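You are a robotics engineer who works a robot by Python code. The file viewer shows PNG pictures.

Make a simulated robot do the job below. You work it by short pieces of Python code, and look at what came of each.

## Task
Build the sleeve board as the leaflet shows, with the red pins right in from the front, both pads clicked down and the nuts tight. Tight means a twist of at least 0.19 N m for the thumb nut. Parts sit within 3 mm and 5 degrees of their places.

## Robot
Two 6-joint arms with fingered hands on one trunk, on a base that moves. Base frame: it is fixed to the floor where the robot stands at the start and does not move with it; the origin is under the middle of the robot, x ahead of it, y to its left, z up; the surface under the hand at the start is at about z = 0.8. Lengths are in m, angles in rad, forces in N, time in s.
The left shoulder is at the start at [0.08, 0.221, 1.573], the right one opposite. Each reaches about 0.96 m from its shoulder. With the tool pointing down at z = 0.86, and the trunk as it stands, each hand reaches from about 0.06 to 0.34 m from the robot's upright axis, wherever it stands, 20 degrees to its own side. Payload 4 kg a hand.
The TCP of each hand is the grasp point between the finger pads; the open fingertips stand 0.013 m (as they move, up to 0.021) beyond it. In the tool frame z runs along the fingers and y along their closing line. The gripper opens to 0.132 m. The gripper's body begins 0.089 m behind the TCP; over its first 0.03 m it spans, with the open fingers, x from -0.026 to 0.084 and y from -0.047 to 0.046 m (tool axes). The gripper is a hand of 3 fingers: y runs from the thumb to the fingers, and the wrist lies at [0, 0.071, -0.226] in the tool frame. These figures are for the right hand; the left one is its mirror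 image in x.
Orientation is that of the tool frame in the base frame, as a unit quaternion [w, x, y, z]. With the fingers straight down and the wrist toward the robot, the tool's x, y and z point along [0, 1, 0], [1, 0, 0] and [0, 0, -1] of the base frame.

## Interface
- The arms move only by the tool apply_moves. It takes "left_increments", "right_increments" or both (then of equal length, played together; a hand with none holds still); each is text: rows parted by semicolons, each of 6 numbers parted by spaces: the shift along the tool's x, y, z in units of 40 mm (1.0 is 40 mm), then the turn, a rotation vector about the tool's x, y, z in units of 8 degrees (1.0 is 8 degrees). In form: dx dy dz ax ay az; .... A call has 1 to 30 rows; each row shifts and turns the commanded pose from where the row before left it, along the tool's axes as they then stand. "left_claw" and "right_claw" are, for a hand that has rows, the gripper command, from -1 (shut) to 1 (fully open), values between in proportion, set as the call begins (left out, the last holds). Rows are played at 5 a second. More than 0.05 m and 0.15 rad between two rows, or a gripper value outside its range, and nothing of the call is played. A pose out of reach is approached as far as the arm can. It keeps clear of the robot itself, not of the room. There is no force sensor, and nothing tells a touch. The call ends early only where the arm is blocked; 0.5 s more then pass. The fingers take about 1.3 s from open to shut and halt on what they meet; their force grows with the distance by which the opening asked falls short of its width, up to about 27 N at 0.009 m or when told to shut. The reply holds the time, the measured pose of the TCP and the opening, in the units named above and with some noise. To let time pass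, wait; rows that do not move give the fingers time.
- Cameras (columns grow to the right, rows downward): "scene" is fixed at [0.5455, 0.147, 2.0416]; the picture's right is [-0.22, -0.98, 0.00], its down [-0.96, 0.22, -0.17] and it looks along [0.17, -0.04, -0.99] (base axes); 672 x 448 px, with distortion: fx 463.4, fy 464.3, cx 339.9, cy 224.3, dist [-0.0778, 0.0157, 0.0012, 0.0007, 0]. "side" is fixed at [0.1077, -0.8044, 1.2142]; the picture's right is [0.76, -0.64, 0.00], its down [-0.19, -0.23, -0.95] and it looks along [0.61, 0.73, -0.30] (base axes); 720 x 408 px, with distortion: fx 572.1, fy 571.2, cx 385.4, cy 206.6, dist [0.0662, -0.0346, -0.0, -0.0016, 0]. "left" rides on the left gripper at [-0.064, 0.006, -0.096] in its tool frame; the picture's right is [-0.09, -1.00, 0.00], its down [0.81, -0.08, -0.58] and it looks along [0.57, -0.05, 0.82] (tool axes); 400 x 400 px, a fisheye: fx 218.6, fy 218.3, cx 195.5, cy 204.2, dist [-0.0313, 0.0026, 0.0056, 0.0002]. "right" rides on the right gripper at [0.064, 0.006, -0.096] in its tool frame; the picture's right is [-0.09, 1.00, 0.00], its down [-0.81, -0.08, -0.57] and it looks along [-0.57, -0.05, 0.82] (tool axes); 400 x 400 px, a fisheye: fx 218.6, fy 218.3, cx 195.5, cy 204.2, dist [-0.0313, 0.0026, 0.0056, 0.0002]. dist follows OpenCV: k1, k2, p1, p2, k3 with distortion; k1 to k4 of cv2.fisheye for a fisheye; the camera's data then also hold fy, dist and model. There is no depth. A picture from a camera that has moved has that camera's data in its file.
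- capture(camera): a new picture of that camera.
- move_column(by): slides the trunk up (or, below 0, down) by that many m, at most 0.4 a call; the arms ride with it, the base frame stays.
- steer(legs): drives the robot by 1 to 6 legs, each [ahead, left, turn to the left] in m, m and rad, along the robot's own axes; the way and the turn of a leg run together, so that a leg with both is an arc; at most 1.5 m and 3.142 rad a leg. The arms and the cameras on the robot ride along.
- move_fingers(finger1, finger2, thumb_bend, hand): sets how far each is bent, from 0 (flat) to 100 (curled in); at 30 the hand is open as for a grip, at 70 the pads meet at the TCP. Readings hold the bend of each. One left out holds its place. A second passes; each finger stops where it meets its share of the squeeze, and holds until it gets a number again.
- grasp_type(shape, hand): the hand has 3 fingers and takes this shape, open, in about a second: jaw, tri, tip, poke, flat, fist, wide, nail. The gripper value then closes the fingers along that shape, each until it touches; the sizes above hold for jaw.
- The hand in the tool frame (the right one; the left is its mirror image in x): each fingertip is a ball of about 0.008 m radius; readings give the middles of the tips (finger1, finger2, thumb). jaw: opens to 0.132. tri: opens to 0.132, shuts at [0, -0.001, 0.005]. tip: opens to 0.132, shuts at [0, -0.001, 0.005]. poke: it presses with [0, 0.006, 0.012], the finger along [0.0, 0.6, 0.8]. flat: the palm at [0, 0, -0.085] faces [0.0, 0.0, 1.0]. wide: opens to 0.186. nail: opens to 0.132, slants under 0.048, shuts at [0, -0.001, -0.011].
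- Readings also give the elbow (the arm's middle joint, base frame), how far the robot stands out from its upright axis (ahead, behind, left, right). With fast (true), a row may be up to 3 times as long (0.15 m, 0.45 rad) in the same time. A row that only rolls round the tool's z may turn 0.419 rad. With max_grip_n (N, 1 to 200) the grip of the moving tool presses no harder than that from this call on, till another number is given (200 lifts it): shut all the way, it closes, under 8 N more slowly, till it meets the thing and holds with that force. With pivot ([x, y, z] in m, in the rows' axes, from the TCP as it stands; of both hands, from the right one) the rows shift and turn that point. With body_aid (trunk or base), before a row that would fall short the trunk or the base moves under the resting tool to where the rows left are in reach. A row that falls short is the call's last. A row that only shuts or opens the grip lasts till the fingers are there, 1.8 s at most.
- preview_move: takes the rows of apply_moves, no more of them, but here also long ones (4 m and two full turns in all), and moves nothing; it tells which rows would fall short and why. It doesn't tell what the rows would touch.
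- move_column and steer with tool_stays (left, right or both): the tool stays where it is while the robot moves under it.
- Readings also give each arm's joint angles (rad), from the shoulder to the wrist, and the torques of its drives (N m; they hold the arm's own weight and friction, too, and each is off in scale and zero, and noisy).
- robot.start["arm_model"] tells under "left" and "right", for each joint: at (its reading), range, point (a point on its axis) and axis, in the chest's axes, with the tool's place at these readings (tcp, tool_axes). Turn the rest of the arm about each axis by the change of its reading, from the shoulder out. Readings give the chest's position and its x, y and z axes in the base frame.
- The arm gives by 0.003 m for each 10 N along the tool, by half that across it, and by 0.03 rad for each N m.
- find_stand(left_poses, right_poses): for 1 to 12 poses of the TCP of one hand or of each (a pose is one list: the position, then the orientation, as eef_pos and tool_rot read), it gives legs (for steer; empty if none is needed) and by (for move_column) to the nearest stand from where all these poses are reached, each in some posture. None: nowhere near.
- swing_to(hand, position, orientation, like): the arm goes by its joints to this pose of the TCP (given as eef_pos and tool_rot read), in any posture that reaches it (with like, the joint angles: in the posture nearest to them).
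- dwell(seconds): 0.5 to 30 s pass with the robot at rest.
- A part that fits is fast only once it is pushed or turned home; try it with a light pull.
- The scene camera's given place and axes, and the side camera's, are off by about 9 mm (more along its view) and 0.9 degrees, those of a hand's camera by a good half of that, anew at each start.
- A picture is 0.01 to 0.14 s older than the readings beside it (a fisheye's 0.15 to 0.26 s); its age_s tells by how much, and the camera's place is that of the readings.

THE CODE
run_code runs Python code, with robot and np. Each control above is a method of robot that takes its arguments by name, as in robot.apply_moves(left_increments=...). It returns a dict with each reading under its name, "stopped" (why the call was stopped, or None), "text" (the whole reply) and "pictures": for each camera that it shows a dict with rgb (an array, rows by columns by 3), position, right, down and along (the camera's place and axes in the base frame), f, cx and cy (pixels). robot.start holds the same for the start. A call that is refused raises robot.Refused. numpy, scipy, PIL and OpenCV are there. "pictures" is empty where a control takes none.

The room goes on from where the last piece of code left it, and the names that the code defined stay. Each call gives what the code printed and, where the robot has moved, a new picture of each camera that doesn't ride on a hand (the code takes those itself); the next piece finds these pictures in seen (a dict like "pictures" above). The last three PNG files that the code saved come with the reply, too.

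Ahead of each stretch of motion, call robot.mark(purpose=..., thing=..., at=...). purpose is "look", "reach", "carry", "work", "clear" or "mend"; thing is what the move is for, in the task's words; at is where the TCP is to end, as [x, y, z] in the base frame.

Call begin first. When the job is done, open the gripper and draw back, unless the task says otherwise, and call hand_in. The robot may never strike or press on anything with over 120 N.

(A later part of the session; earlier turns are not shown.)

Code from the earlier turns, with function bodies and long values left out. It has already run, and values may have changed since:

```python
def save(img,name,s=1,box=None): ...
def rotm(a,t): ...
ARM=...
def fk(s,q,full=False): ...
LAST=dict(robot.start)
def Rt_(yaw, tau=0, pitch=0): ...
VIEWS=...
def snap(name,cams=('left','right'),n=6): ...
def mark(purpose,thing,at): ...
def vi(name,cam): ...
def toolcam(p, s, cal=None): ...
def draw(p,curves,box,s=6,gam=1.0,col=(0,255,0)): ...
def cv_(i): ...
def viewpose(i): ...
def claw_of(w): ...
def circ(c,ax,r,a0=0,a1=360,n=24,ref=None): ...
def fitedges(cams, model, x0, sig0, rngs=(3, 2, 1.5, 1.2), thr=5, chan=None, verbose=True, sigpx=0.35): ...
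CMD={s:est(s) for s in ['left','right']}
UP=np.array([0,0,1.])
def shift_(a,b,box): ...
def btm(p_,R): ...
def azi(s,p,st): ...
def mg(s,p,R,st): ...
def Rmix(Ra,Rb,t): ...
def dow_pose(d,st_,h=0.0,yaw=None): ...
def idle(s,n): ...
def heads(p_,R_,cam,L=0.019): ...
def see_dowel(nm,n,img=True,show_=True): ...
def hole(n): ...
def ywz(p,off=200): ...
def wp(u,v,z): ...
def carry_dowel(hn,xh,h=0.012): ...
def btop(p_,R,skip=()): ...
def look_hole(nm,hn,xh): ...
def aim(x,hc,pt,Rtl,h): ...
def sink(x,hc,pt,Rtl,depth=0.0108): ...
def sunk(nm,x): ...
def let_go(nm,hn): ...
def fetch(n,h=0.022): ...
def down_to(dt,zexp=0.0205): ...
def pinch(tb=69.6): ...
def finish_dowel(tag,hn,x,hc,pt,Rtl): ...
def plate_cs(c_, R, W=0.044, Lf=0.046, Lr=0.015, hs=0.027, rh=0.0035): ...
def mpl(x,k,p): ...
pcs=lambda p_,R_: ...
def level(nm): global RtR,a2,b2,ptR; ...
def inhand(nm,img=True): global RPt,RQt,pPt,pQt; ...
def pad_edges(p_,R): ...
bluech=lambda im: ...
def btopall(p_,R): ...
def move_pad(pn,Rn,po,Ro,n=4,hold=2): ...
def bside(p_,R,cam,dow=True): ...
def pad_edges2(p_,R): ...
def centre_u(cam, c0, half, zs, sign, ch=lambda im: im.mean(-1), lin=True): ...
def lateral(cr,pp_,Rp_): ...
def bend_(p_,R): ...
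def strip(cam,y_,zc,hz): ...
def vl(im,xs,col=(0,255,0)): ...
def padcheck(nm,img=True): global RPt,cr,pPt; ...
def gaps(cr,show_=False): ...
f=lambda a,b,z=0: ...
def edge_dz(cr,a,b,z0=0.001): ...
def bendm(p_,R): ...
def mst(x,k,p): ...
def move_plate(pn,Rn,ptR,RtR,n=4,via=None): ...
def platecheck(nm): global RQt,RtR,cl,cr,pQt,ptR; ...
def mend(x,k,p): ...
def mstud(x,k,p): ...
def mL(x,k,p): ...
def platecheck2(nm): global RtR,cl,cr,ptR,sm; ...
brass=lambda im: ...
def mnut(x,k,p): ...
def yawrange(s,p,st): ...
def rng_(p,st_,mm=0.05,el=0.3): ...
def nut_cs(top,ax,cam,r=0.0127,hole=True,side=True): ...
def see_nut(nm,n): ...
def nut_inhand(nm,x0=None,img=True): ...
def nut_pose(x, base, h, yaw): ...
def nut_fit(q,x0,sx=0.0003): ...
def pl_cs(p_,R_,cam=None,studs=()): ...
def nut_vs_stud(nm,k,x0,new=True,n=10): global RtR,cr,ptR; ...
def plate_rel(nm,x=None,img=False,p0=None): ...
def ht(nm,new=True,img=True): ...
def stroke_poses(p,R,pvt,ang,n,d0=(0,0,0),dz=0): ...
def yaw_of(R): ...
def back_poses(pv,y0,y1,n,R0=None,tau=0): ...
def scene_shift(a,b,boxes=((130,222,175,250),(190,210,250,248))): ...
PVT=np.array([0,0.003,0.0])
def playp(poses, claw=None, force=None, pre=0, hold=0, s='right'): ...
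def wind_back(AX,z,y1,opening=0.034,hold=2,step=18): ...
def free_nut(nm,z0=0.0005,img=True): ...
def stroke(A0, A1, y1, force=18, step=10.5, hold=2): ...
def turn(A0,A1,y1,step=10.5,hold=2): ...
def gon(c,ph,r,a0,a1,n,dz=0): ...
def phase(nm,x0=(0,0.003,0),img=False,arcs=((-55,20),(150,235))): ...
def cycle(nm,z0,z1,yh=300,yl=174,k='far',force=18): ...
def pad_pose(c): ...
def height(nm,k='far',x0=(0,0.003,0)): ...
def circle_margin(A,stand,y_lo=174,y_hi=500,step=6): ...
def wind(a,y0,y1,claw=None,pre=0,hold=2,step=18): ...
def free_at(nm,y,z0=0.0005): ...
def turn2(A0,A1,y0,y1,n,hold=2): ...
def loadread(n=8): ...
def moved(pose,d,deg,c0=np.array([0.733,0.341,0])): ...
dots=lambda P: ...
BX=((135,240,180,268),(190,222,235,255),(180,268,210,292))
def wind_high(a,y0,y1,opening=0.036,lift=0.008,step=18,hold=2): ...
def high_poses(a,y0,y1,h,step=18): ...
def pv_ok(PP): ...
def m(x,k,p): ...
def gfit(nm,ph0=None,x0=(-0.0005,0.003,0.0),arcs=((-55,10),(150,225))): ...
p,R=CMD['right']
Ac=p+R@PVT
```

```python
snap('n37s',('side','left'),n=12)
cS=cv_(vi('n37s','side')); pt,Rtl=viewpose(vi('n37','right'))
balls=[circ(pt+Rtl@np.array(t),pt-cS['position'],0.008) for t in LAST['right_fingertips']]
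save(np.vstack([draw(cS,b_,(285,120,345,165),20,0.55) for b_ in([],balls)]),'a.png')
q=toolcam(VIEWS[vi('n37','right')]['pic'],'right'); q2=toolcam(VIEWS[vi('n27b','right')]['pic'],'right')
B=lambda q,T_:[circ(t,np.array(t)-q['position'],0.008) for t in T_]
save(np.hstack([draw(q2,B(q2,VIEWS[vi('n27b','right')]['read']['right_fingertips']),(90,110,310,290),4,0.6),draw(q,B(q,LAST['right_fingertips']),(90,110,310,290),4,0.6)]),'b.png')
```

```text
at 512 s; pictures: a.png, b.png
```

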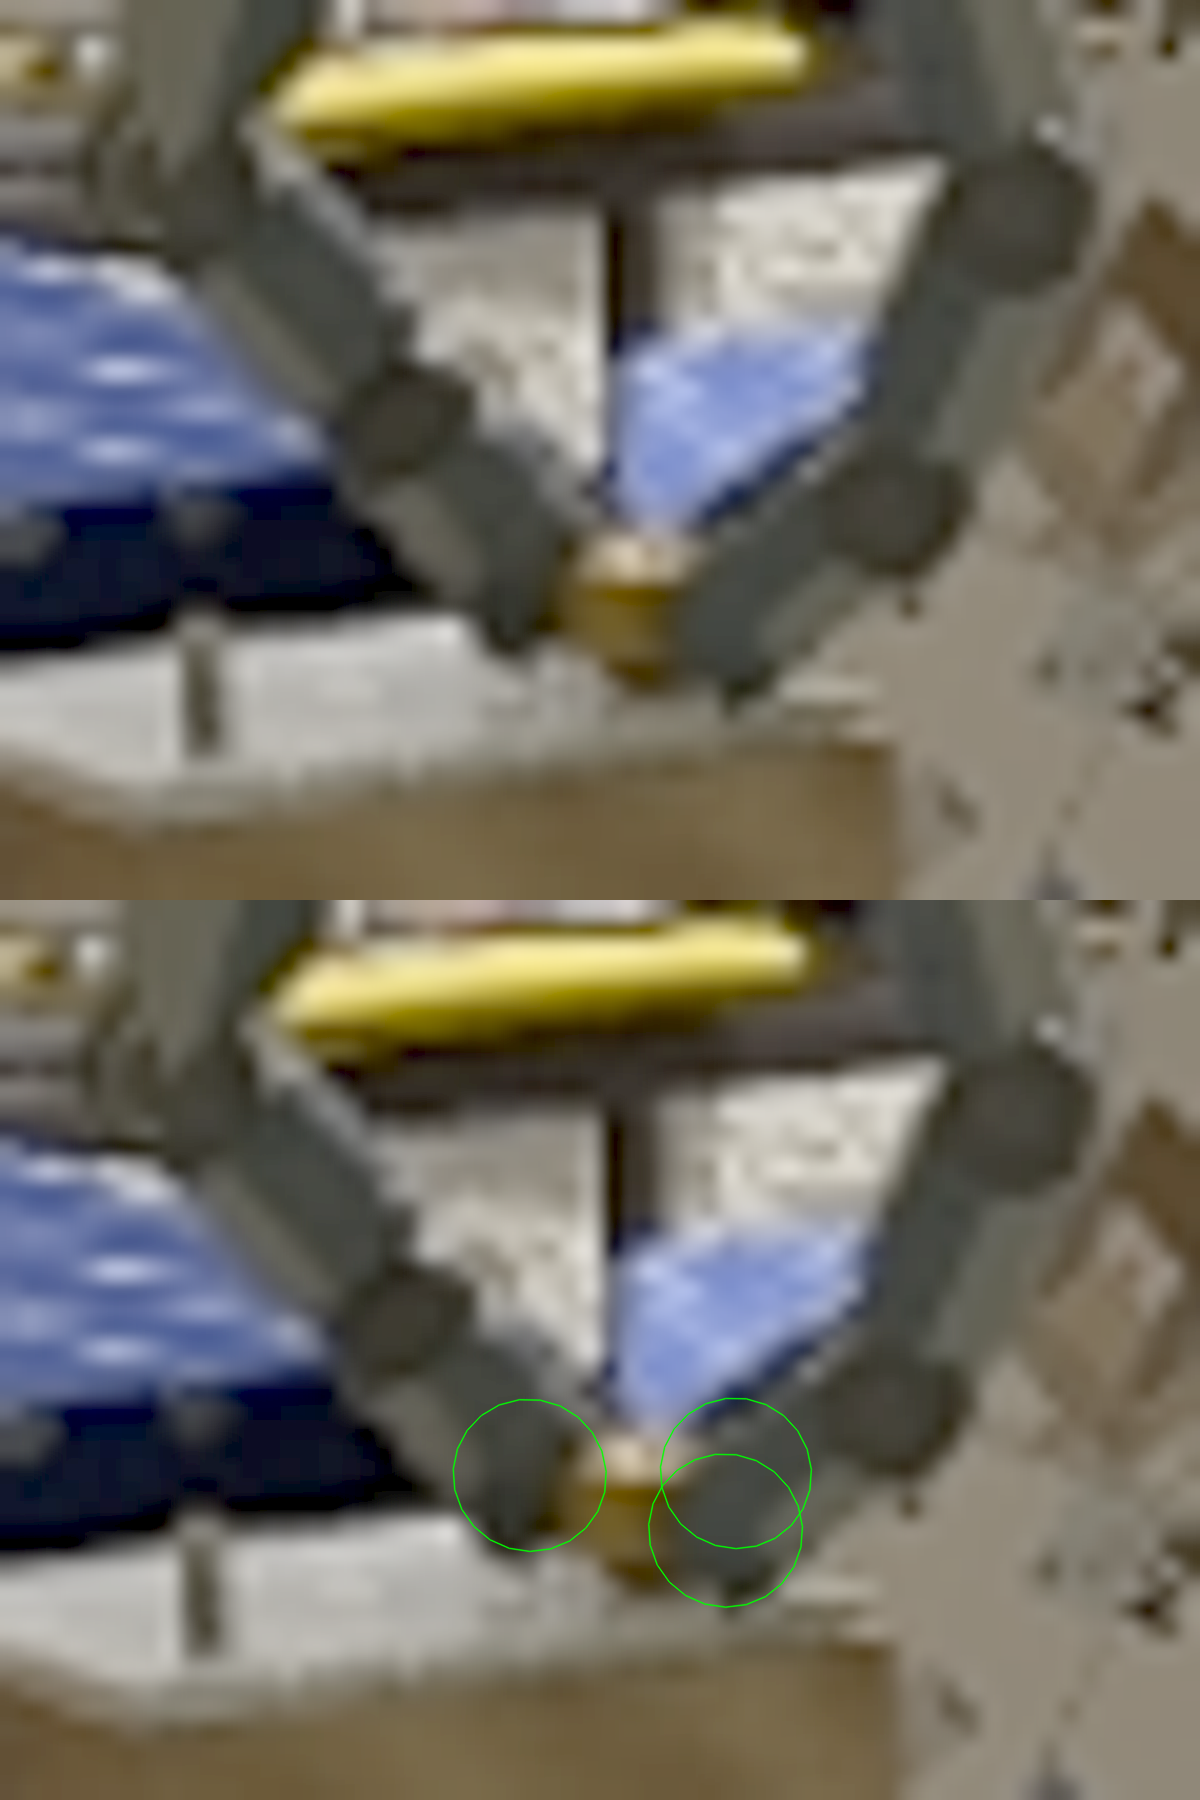

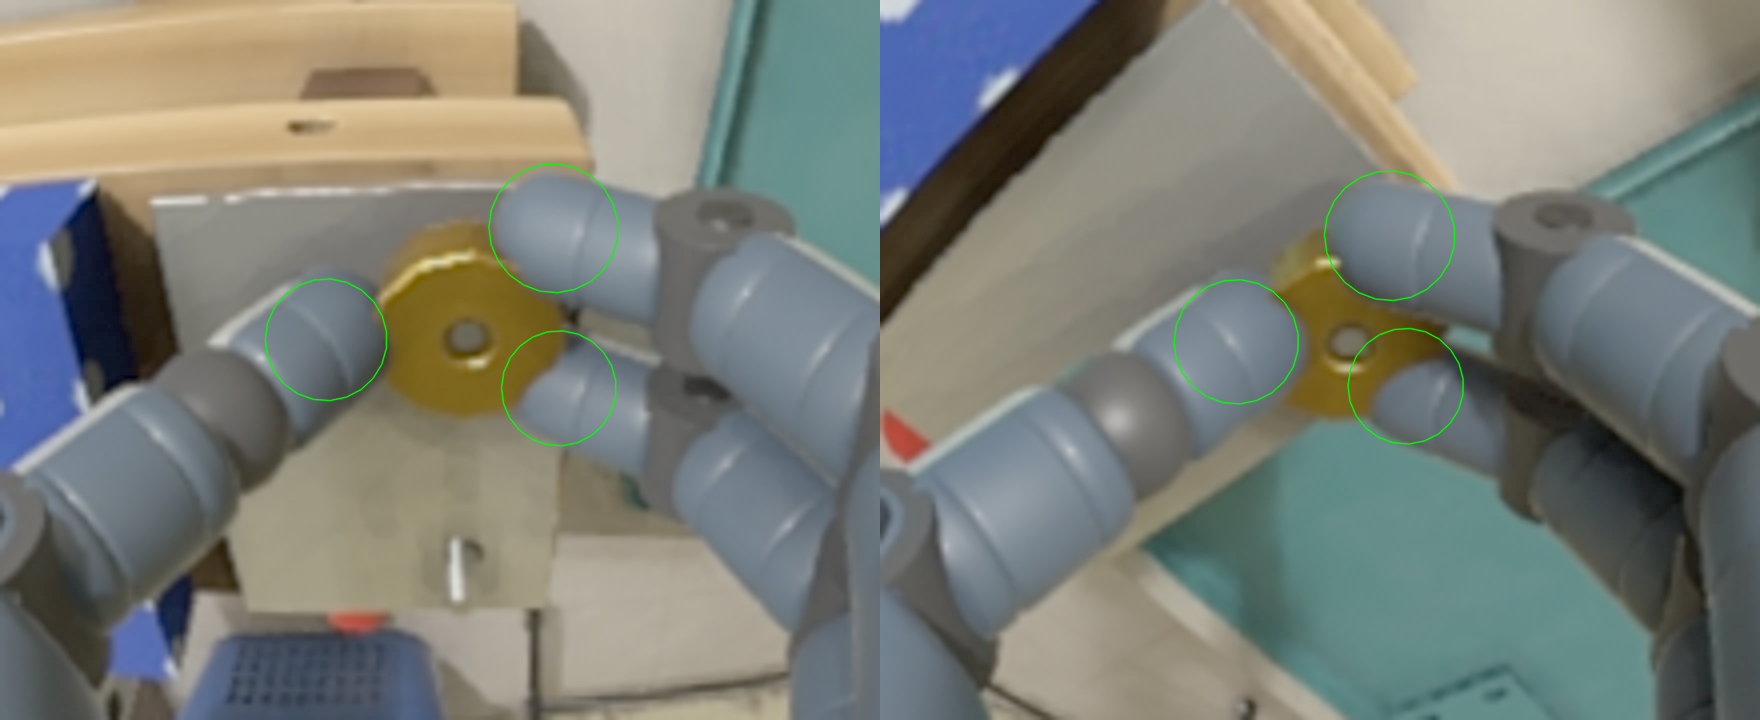

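```python
mark('work','thumb nut',Ac-Rt_(310)@PVT)
turn2(Ac,Ac,330,310,4,hold=0); snap('n38',('right',),n=8)
save(np.hstack([gfit(n_,arcs=((-50,-5),(165,220))) for n_ in('n37','n38')]),'a.png'); print(LAST['right_bend'])
snap('s38',('scene',),n=8); scene_shift('m0','s38',boxes=BX)
```

```text
right t 513.0 p [0.7154 0.3302 0.9687]  | vs cmd [-2.  -0.7  1.5] [-0.21  0.09  0.54] w 0.0161 tips [[0.0123, 0.0078, 0.0029], [-0.0119, 0.0118, 0.004], [-0.0001, -0.011, 0.0008]] q [ 0.38  0.66  0.69  0.33 -1.97  0.52] tq [ 0.16 22.07  5.3   0.62 -0.04  0.23]
n37 centre [-1.4  3.5 -0.4] phase 17.5 amp 0.15 rms 0.07
n37 gon [-0.3  3.4 -2.1] phase 18.4
n38 centre [-1.4  3.6 -0.8] phase 8.9 amp 0.06 rms 0.10
n38 gon [-0.6  3.4 -1.9] phase 8.4
[71.0, 68.0, 66.0]
shift px [-0.23 -1.11] cc 0.991
shift px [-0.16 -0.54] cc 0.994
shift px [ 0.02 -0.06] cc 0.999
at 513 s; pictures: scene, side, a.png
```

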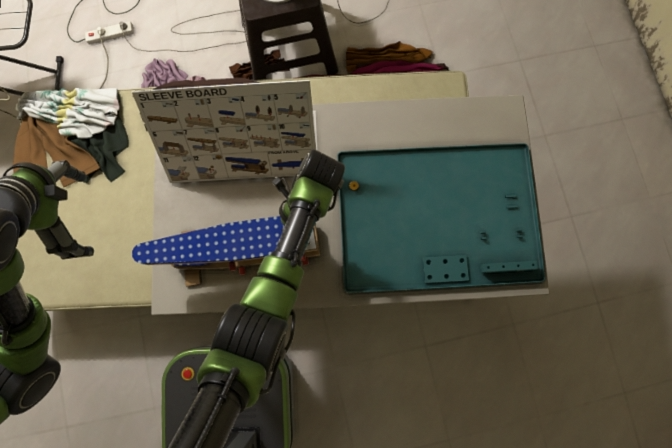

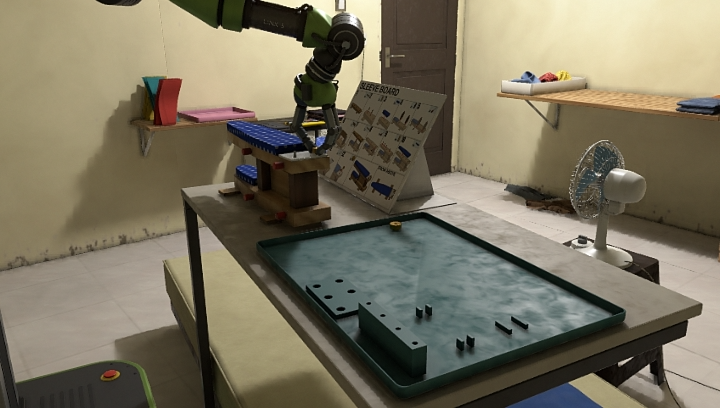

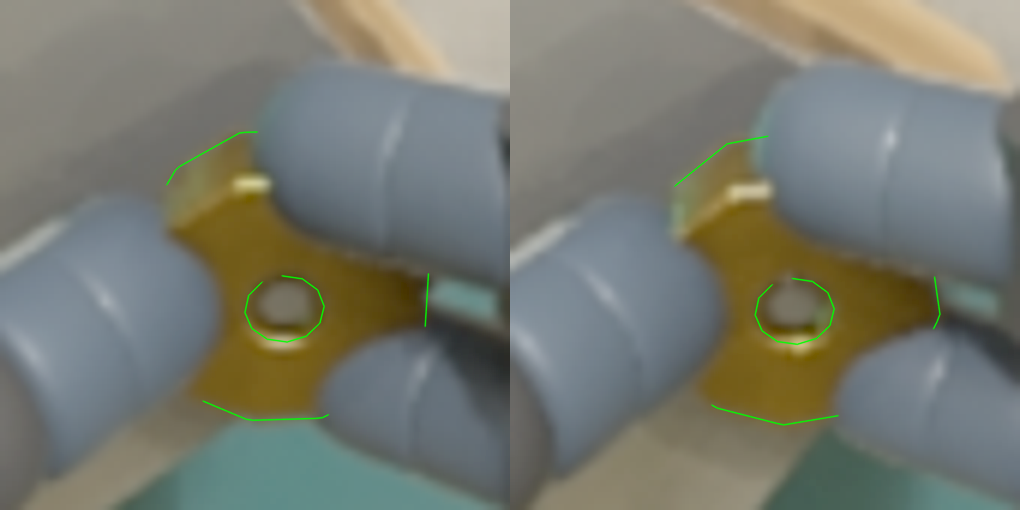

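```python
for n_ in('n6','n7','n12','n16','n17','n18','n19','n21','m2','n30','n31','n22b','n23','n27b','n28','n32b','n34','n35','n36','n37','n38'):
    r=VIEWS[vi(n_,'right')]['read']; print(n_,np.round(r['right_joint angles'],2),r['right_joint torques'])
```

```text
n6 [ 0.41  0.46  0.    1.1   0.5  -1.94  0.97] [-0.53, 20.22, -1.04, 6.1, 0.73, -0.17, -0.08]
n7 [ 0.41  0.47  0.    1.07  0.5  -1.92  0.96] [-0.57, 20.45, -0.99, 5.54, 0.86, 0.02, -0.19]
n12 [ 0.41  0.57  0.    0.86  0.43 -1.99  0.7 ] [-0.48, 21.75, -1.31, 5.15, 0.64, -0.39, -0.1]
n16 [ 0.36  0.18  0.    1.44  0.21 -0.95  2.81] [-0.29, 16.06, -1.01, 6.37, 0.45, 0.54, -0.1]
n17 [ 0.35  0.23  0.    1.38  0.2  -0.93  2.82] [0.02, 15.89, -1.09, 6.46, 0.56, 0.52, -0.12]
n18 [ 0.32  0.75  0.    0.53  0.02 -1.98  0.03] [-0.28, 23.61, -1.06, 4.89, 0.49, -0.43, 0.0]
n19 [ 0.28  0.23  0.    1.37 -0.25 -0.94 -2.75] [-0.37, 17.17, -1.13, 6.38, 0.09, 0.67, -0.03]
n21 [ 0.28  0.23  0.    1.38 -0.25 -0.95 -2.75] [-0.44, 16.44, -1.22, 6.6, 0.14, 0.52, -0.04]
m2 [ 0.29  0.22  0.    1.44 -0.17 -0.98 -2.88] [-0.74, 16.93, -0.81, 6.48, 0.17, 0.52, -0.06]
n30 [ 0.29  0.22  0.    1.4  -0.19 -0.94 -2.85] [-0.64, 16.63, -1.17, 6.33, 0.14, 0.66, -0.04]
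n31 [ 0.29  0.22  0.    1.4  -0.19 -0.93 -2.85] [-0.38, 15.93, -1.23, 6.34, 0.38, 0.31, -0.11]
n22b [ 0.31  0.75  0.    0.53 -0.04 -1.98 -0.06] [-1.2, 22.83, -0.99, 4.41, 1.09, -0.26, -0.38]
n23 [ 0.44  0.39  0.    1.15  0.69 -1.45  1.66] [-0.57, 19.93, -1.13, 6.36, 1.08, 0.3, -0.06]
n27b [ 0.42  0.55  0.    0.89  0.58 -1.83  1.01] [-0.24, 21.51, -1.15, 6.09, 1.2, -0.42, -0.15]
n28 [ 0.42  0.28  0.    1.3   0.59 -1.2   2.08] [-0.42, 18.59, -1.08, 7.73, 0.87, 0.55, -0.06]
n32b [ 0.26  0.66  0.    0.69 -0.3  -1.98 -0.47] [0.12, 21.13, -1.22, 3.77, 0.39, -0.59, -0.2]
n34 [ 0.26  0.66  0.    0.69 -0.3  -1.98 -0.47] [-0.34, 21.35, -0.93, 4.55, 0.32, -0.17, -0.08]
n35 [ 0.26  0.66  0.    0.69 -0.3  -1.98 -0.47] [-0.11, 20.47, -1.17, 4.77, 0.33, -0.21, -0.09]
n36 [ 0.3   0.7   0.    0.62 -0.1  -2.01 -0.14] [0.54, 22.14, -1.26, 5.1, 0.25, -0.24, 0.04]
n37 [ 0.34  0.7   0.    0.61  0.12 -2.    0.19] [0.39, 22.78, -1.13, 5.03, 0.54, 0.1, -0.06]
n38 [ 0.38  0.66  0.    0.69  0.33 -1.97  0.52] [0.16, 22.07, -1.04, 5.3, 0.62, -0.04, 0.23]
at 513 s; pictures: none, as the robot has not moved
```

```python
IDX=[0,1,3,4,5,6]
def links(q,s='right'):
    A=ARM[s]; R=np.eye(3); t=np.zeros(3); Rs=[];ax=[]
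    for i in range(6):
        ax.append(R@A['ax'][i]); Ri=rotm(A['ax'][i],q[i]-A['at'][i]); R=R@Ri; Rs.append(R)
    return Rs,ax
def greg(q,j):
    Rs,ax=links(q); return np.r_[np.concatenate([np.cross(UP,ax[j])@Rs[i] for i in range(j,6)]),1]
D={}
for v in VIEWS:
    r=v.get('read')
    if r and 'right_joint torques' in r: D[r['clock']]=(np.array(r['right_joint angles'])[IDX],np.array(r['right_joint torques'])[IDX],r['right_grip_width'])
Qs=np.array([d[0] for d in D.values()]); Ts=np.array([d[1] for d in D.values()]); print(len(Qs))
GM=[];SD=[]
for j in range(6):
    X=np.array([greg(q,j) for q in Qs]); w=np.ones(len(X)); lam=np.eye(X.shape[1])*1e-4
    for it in range(30):
        b=np.linalg.solve(X.T@(X*w[:,None])+lam,X.T@(w*Ts[:,j])); r=Ts[:,j]-X@b; s_=1.48*np.median(np.abs(r)); w=1/(1+(r/(2*s_))**2)
    GM.append(b); SD.append(s_)
SD=np.array(SD); print('sd',SD.round(3))
def wrench(r,pr=(5,5,5,0.15,0.15,0.5)):
    q=np.array(r['right_joint angles'])[IDX]; t=np.array(r['right_joint torques'])[IDX]; res=t-np.array([greg(q,j)@GM[j] for j in range(6)])
    p,R,pts,axs=fk('right',q,True); c=p+R@np.array([0,0.003,0.004]); J=np.array([np.r_[np.cross(axs[j],c-pts[j]),axs[j]] for j in range(6)])
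    H=J.T@(J/SD[:,None]**2)+np.diag(1/np.array(pr)**2); w=np.linalg.solve(H,J.T@(res/SD**2)); sd=np.sqrt(np.diag(np.linalg.inv(H)))
    return 'F %s  tilt %s  clockwise twist %.2f +- %.2f'%(w[:3].round(1),w[3:5].round(2),-w[5],sd[5])
for n_ in('n12','n16','n18','n21','n30','n10','n11','n13','n14b','n15b','n20b','n22b','n23','n24','n27b','n28','n29','n32b','n34','n35','n36','n37','n38'):
    print(n_,wrench(VIEWS[vi(n_,'right')]['read']))
```

```text
194
sd [0.231 0.432 0.237 0.055 0.076 0.038]
n12 F [-0.   0.1  0. ]  tilt [-0.06  0.11]  clockwise twist -0.15 +- 0.06
n16 F [ 0.3 -0.2 -1. ]  tilt [0.02 0.02]  clockwise twist -0.03 +- 0.07
n18 F [-0.1  0.2  0.5]  tilt [-0.05  0.03]  clockwise twist 0.06 +- 0.05
n21 F [-0.5  0.4  0.2]  tilt [-0.06 -0.05]  clockwise twist 0.05 +- 0.07
n30 F [ 0.7  0.2 -0.8]  tilt [-0.13  0.04]  clockwise twist 0.07 +- 0.07
n10 F [ 0.7  2.6 -2.6]  tilt [0.04 0.03]  clockwise twist -0.04 +- 0.05
n11 F [ 2.3 -0.3 -3.7]  tilt [-0.17  0.01]  clockwise twist 0.13 +- 0.06
n13 F [-0.3  1.9  0.7]  tilt [-0.13 -0.04]  clockwise twist 0.12 +- 0.07
n14b F [ 0.2  2.5 -0.4]  tilt [-0.15 -0.06]  clockwise twist 0.14 +- 0.07
n15b F [ 0.8  3.6 -0.8]  tilt [-0.03  0.02]  clockwise twist 0.08 +- 0.07
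n20b F [0.6 0.5 1.8]  tilt [-0.1 -0.1]  clockwise twist 0.14 +- 0.07
n22b F [ 0.7  2.  -1.2]  tilt [ 0.14 -0.03]  clockwise twist -0.02 +- 0.05
n23 F [ 1.1  0.2 -0.3]  tilt [0.01 0.07]  clockwise twist 0.05 +- 0.06
n24 F [0.7 0.2 0.5]  tilt [-0.13 -0.08]  clockwise twist 0.11 +- 0.07
n27b F [-0.6  0.4  1.7]  tilt [ 0.17 -0.09]  clockwise twist -0.06 +- 0.06
n28 F [0.2 0.1 1.8]  tilt [-0.11 -0.01]  clockwise twist 0.10 +- 0.06
n29 F [0.8 0.2 1.6]  tilt [-0.14 -0.08]  clockwise twist 0.16 +- 0.07
n32b F [-1.5  0.1 -0.9]  tilt [0.15 0.01]  clockwise twist 0.01 +- 0.06
n34 F [ 0.1  0.2 -1.3]  tilt [-0.02 -0.01]  clockwise twist -0.02 +- 0.06
n35 F [-0.4 -0.  -1.4]  tilt [ 0.03 -0.07]  clockwise twist -0.01 +- 0.06
n36 F [-0.2 -1.1 -0.4]  tilt [ 0.07 -0.05]  clockwise twist 0.07 +- 0.05
n37 F [ 1.1 -1.1 -1.8]  tilt [ 0.13 -0.05]  clockwise twist 0.08 +- 0.05
n38 F [ 0.3 -0.3 -0.9]  tilt [-0.07  0.03]  clockwise twist 0.33 +- 0.06
at 513 s; pictures: none, as the robot has not moved
```

```python
mark('work','thumb nut',Ac-Rt_(304)@PVT)
turn2(Ac,Ac,310,304,2,hold=0); snap('n39',('right',),n=8); print(wrench(LAST))
save(np.hstack([gfit(n_,ph0=ph_,arcs=((-50,-5),(165,220))) for n_,ph_ in(('n38',8.4),('n39',4))]),'a.png'); print(LAST['right_bend'])
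snap('s39',('scene',),n=8); scene_shift('m0','s39',boxes=BX)
```

```text
right t 514.1 p [0.7154 0.3306 0.968 ]  | vs cmd [-2.3 -0.5  0.8] [-0.3   0.17  0.82] w 0.0162 tips [[0.0123, 0.0078, 0.0029], [-0.012, 0.0126, 0.0033], [-0.0001, -0.011, 0.0008]] q [ 0.39  0.64  0.73  0.38 -1.95  0.61] tq [ 0.38 22.23  4.85  0.92  0.01  0.03]
F [ 0.5 -0.4 -1.5]  tilt [ 0.21 -0.04]  clockwise twist 0.29 +- 0.06
n38 gon [-0.7  3.4 -1.9] phase 8.4
n39 gon [-0.7  3.7 -2.1] phase 7.2
[71.0, 68.0, 66.0]
shift px [-0.29 -1.43] cc 0.983
shift px [-0.18 -0.55] cc 0.991
shift px [ 0.02 -0.07] cc 0.998
at 514 s; pictures: scene, side, a.png
```

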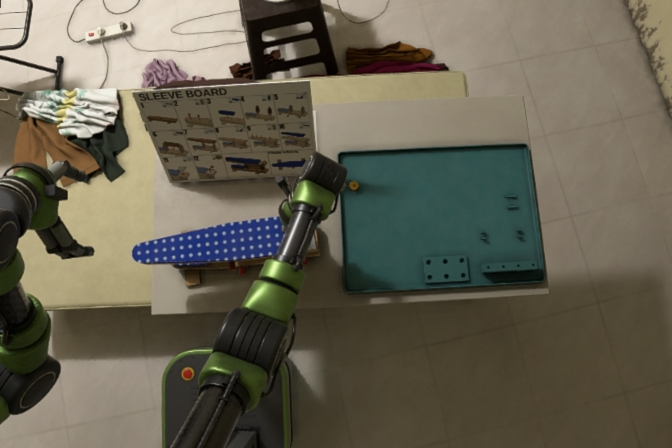

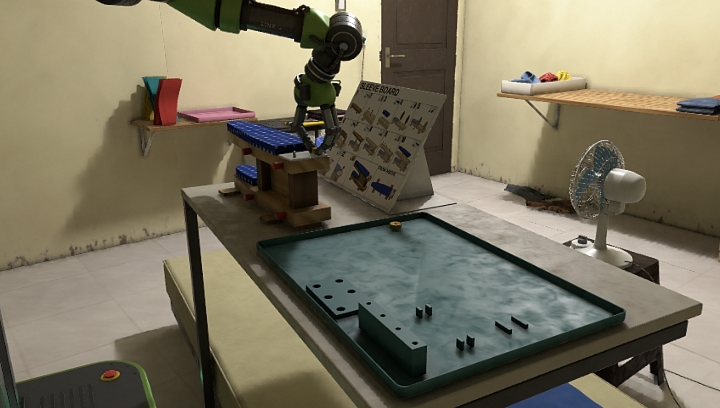

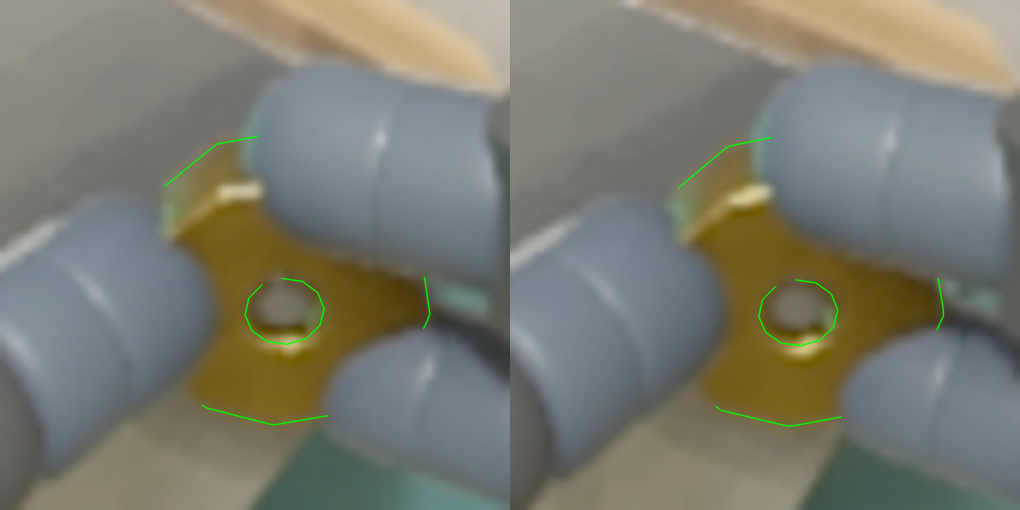

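```python
Ah=Ac+np.array([-0.0003,0,0.002])
mark('work','thumb nut',Ah-Rt_(304)@PVT)
playp([(Ah,Rt_(304))],claw=claw_of(0.032),pre=1,hold=2); snap('n40',('right','side'),n=8); print(wrench(LAST))
snap('s40',('scene',),n=8); scene_shift('m0','s40',boxes=BX)
save(gfit('n40'),'a.png')
save(np.vstack([draw(VIEWS[vi(n_,'side')]['pic'],[],(285,125,345,170),20,0.6) for n_ in('s30','n40')]),'b.png')
```

```text
right t 515.9 p [0.7159 0.3297 0.9702]  | vs cmd [-1.5 -1.4  1. ] [-0.08  0.22  0.11] w 0.0319 tips [[0.0115, 0.0236, 0.0072], [-0.0126, 0.0243, 0.0051], [-0.0002, -0.0262, 0.0041]] q [ 0.39  0.64  0.73  0.39 -1.96  0.62] tq [-0.42 20.21  4.63  0.56 -0.46 -0.06]
F [-1.1  0.4 -2. ]  tilt [-0.06  0.01]  clockwise twist -0.11 +- 0.06
shift px [-0.28 -1.37] cc 0.983
shift px [-0.21 -0.53] cc 0.991
shift px [ 0.04 -0.05] cc 0.998
n40 centre [-1.6  2.8  0.4] phase 6.9 amp 0.15 rms 0.09
n40 gon [-1.2  2.6 -0.3] phase 6.3
at 516 s; pictures: scene, side, a.png, b.png
```

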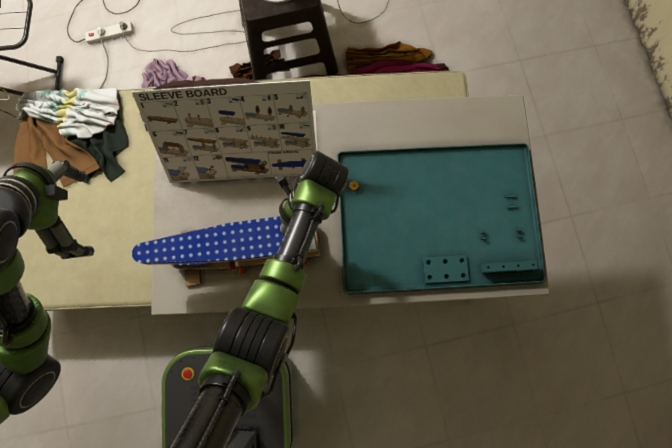

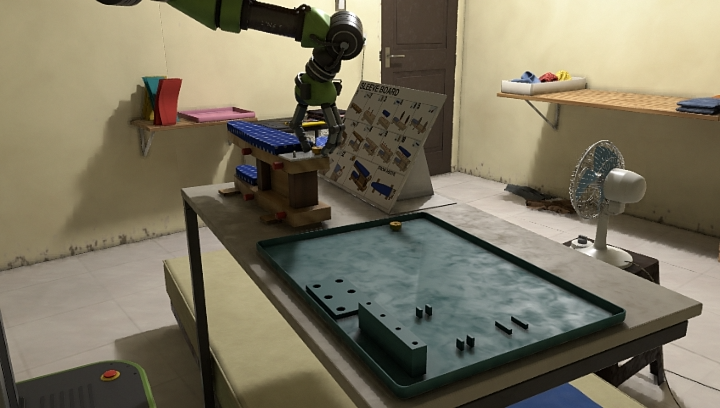

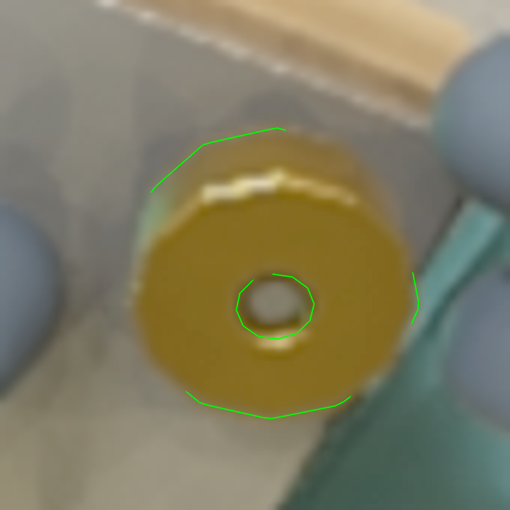

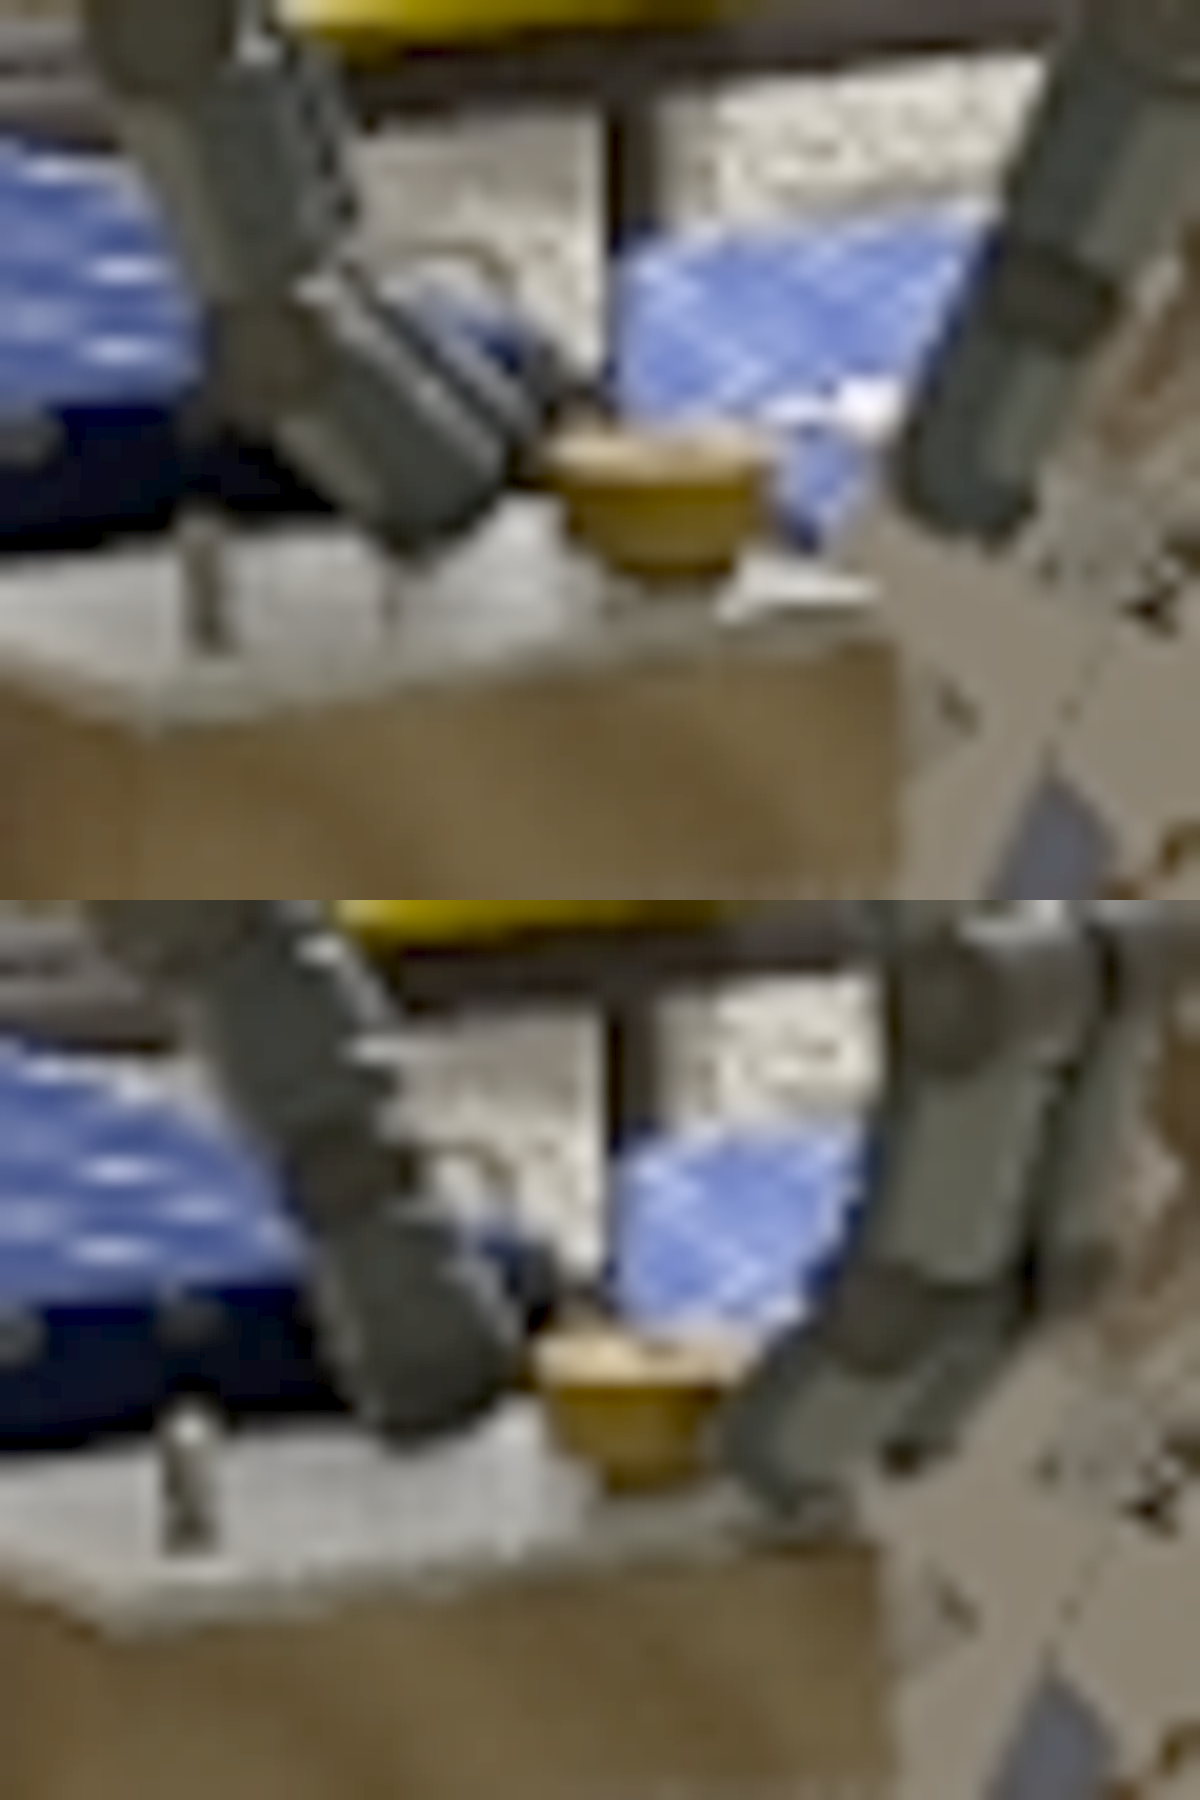

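```python
playp([],claw=-1,force=200,hold=3); snap('n41',('right',),n=8); print(wrench(LAST))
turn2(Ah,Ah,304,292,3,hold=0); snap('n42',('right','side'),n=8); print(wrench(LAST))
save(np.hstack([gfit(n_,ph0=ph_,arcs=((-50,-5),(165,220))) for n_,ph_ in(('n41',6),('n42',2))]),'a.png'); print(LAST['right_bend'])
snap('s42',('scene',),n=8); scene_shift('m0','s42',boxes=BX)
```

```text
right t 517.6 p [0.718  0.3308 0.9702]  | vs cmd [ 0.6 -0.2  1. ] [-0.11 -0.01  0.26] w 0.0138 tips [[0.0124, 0.0135, 0.0084], [-0.012, 0.0182, 0.0056], [-0.0009, -0.019, 0.0032]] q [ 0.39  0.64  0.74  0.39 -1.96  0.62] tq [-0.09 18.54  3.47  0.37 -1.    0.19]
F [-3.7  0.8 -2.6]  tilt [-0.05  0.04]  clockwise twist -0.05 +- 0.06
right t 518.8 p [0.7176 0.3321 0.9714]  | vs cmd [-0.4  0.7  2.2] [-0.05 -0.11  0.32] w 0.0129 tips [[0.0124, -0.0047, -0.0013], [-0.0121, 0.0185, 0.0049], [-0.0001, -0.0121, 0.0023]] q [ 0.41  0.59  0.82  0.5  -1.91  0.82] tq [ 1.29 20.02  4.17  0.14 -0.65  0.26]
F [-2.9 -1.8 -1.6]  tilt [0.1  0.03]  clockwise twist 0.02 +- 0.06
n41 gon [-2.5  1.4  0.1] phase 6.3
n42 gon [ 0.4  3.2 -0.6] phase 1.1
[77.0, 64.0, 66.0]
shift px [-0.3  -2.13] cc 0.959
shift px [-0.09 -0.25] cc 0.975
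shift px [ 0.07 -0.07] cc 0.997
at 519 s; pictures: scene, side, a.png
```

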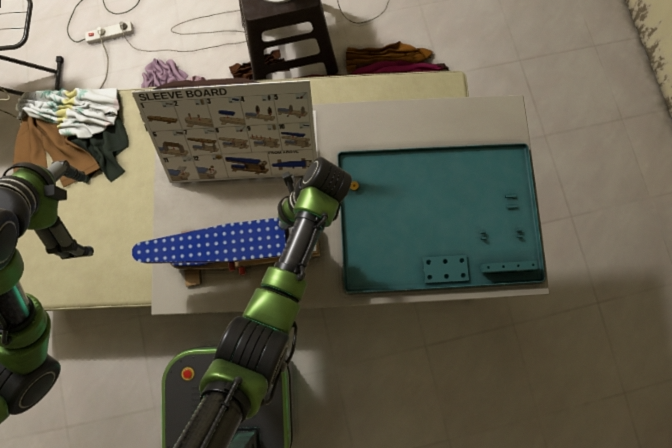

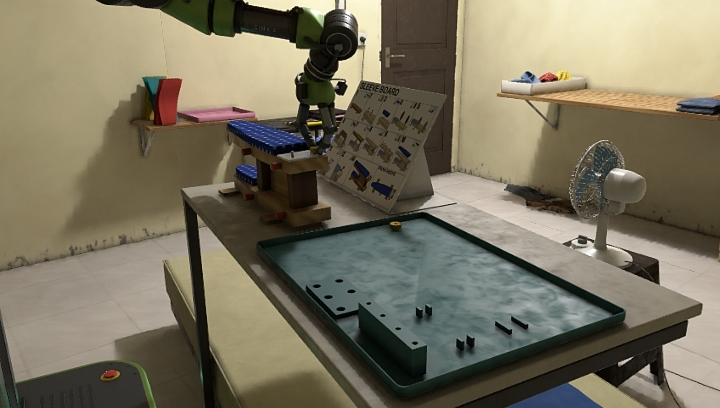

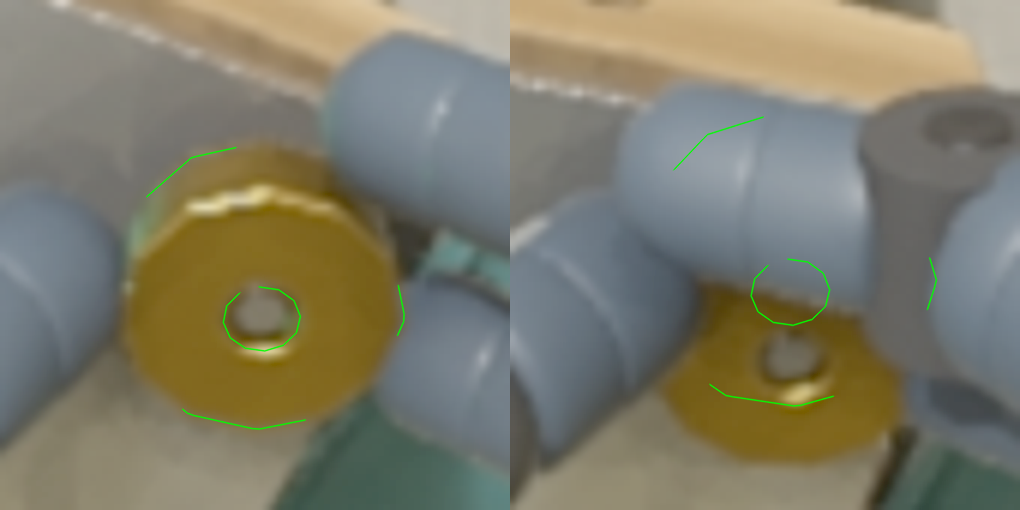

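```python
p,R=CMD['right']; Ar=Ah+R[:,0]*0.003
mark('mend','thumb nut',Ar-R@PVT)
playp([(Ar,R)],hold=0)
playp([],claw=claw_of(0.036),hold=3); snap('n43',('right','side'),n=8); print(wrench(LAST))
snap('s43',('scene',),n=8); scene_shift('m0','s43',boxes=BX)
xf=free_nut('n43f',z0=0.001); save(gfit('n43',x0=xf[:3]),'b.png')
save(np.vstack([draw(VIEWS[vi(n_,'side')]['pic'],[],(215,100,375,240),6,0.6) for n_ in('m0','n43')]),'c.png')
```

```text
right t 519.7 p [0.7195 0.3323 0.9703]  | vs cmd [-1.3 -0.2  1.1] [-0.11 -0.07  0.03] w 0.0124 tips [[0.0122, -0.0072, -0.0007], [-0.0121, 0.0185, 0.0049], [-0.0001, -0.0121, 0.0023]] q [ 0.4   0.6   0.81  0.5  -1.9   0.82] tq [ 1.1  21.24  5.76  0.29 -0.37  0.13]
right t 521.4 p [0.7186 0.3324 0.9707]  | vs cmd [-2.1 -0.1  1.5] [ 0.06  0.03 -0.13] w 0.0358 tips [[0.0118, 0.0273, 0.0046], [-0.0116, 0.0257, 0.0052], [0.0004, -0.027, 0.0033]] q [ 0.4   0.6   0.8   0.5  -1.9   0.82] tq [-0.18 21.96  5.23  0.74 -0.21 -0.12]
F [ 0.2 -0.3 -0.7]  tilt [0.03 0.04]  clockwise twist -0.08 +- 0.06
shift px [-0.31 -1.44] cc 0.982
shift px [-0.19 -0.51] cc 0.990
shift px [ 0.02 -0.1 ] cc 0.998
fit [ 0.0034  0.0031 -0.0056 -0.0008 -0.0065] sd*1e3 [0.34 0.13 0.61 9.23 9.29] n 15 / 48 med 0.29
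n43 centre [  7.2   3.4 -12.9] phase 22.7 amp 0.09 rms 0.07
n43 gon [  8.6   1.8 -13.7] phase 22.6
at 521 s; pictures: scene, side, a.png, b.png, c.png
```

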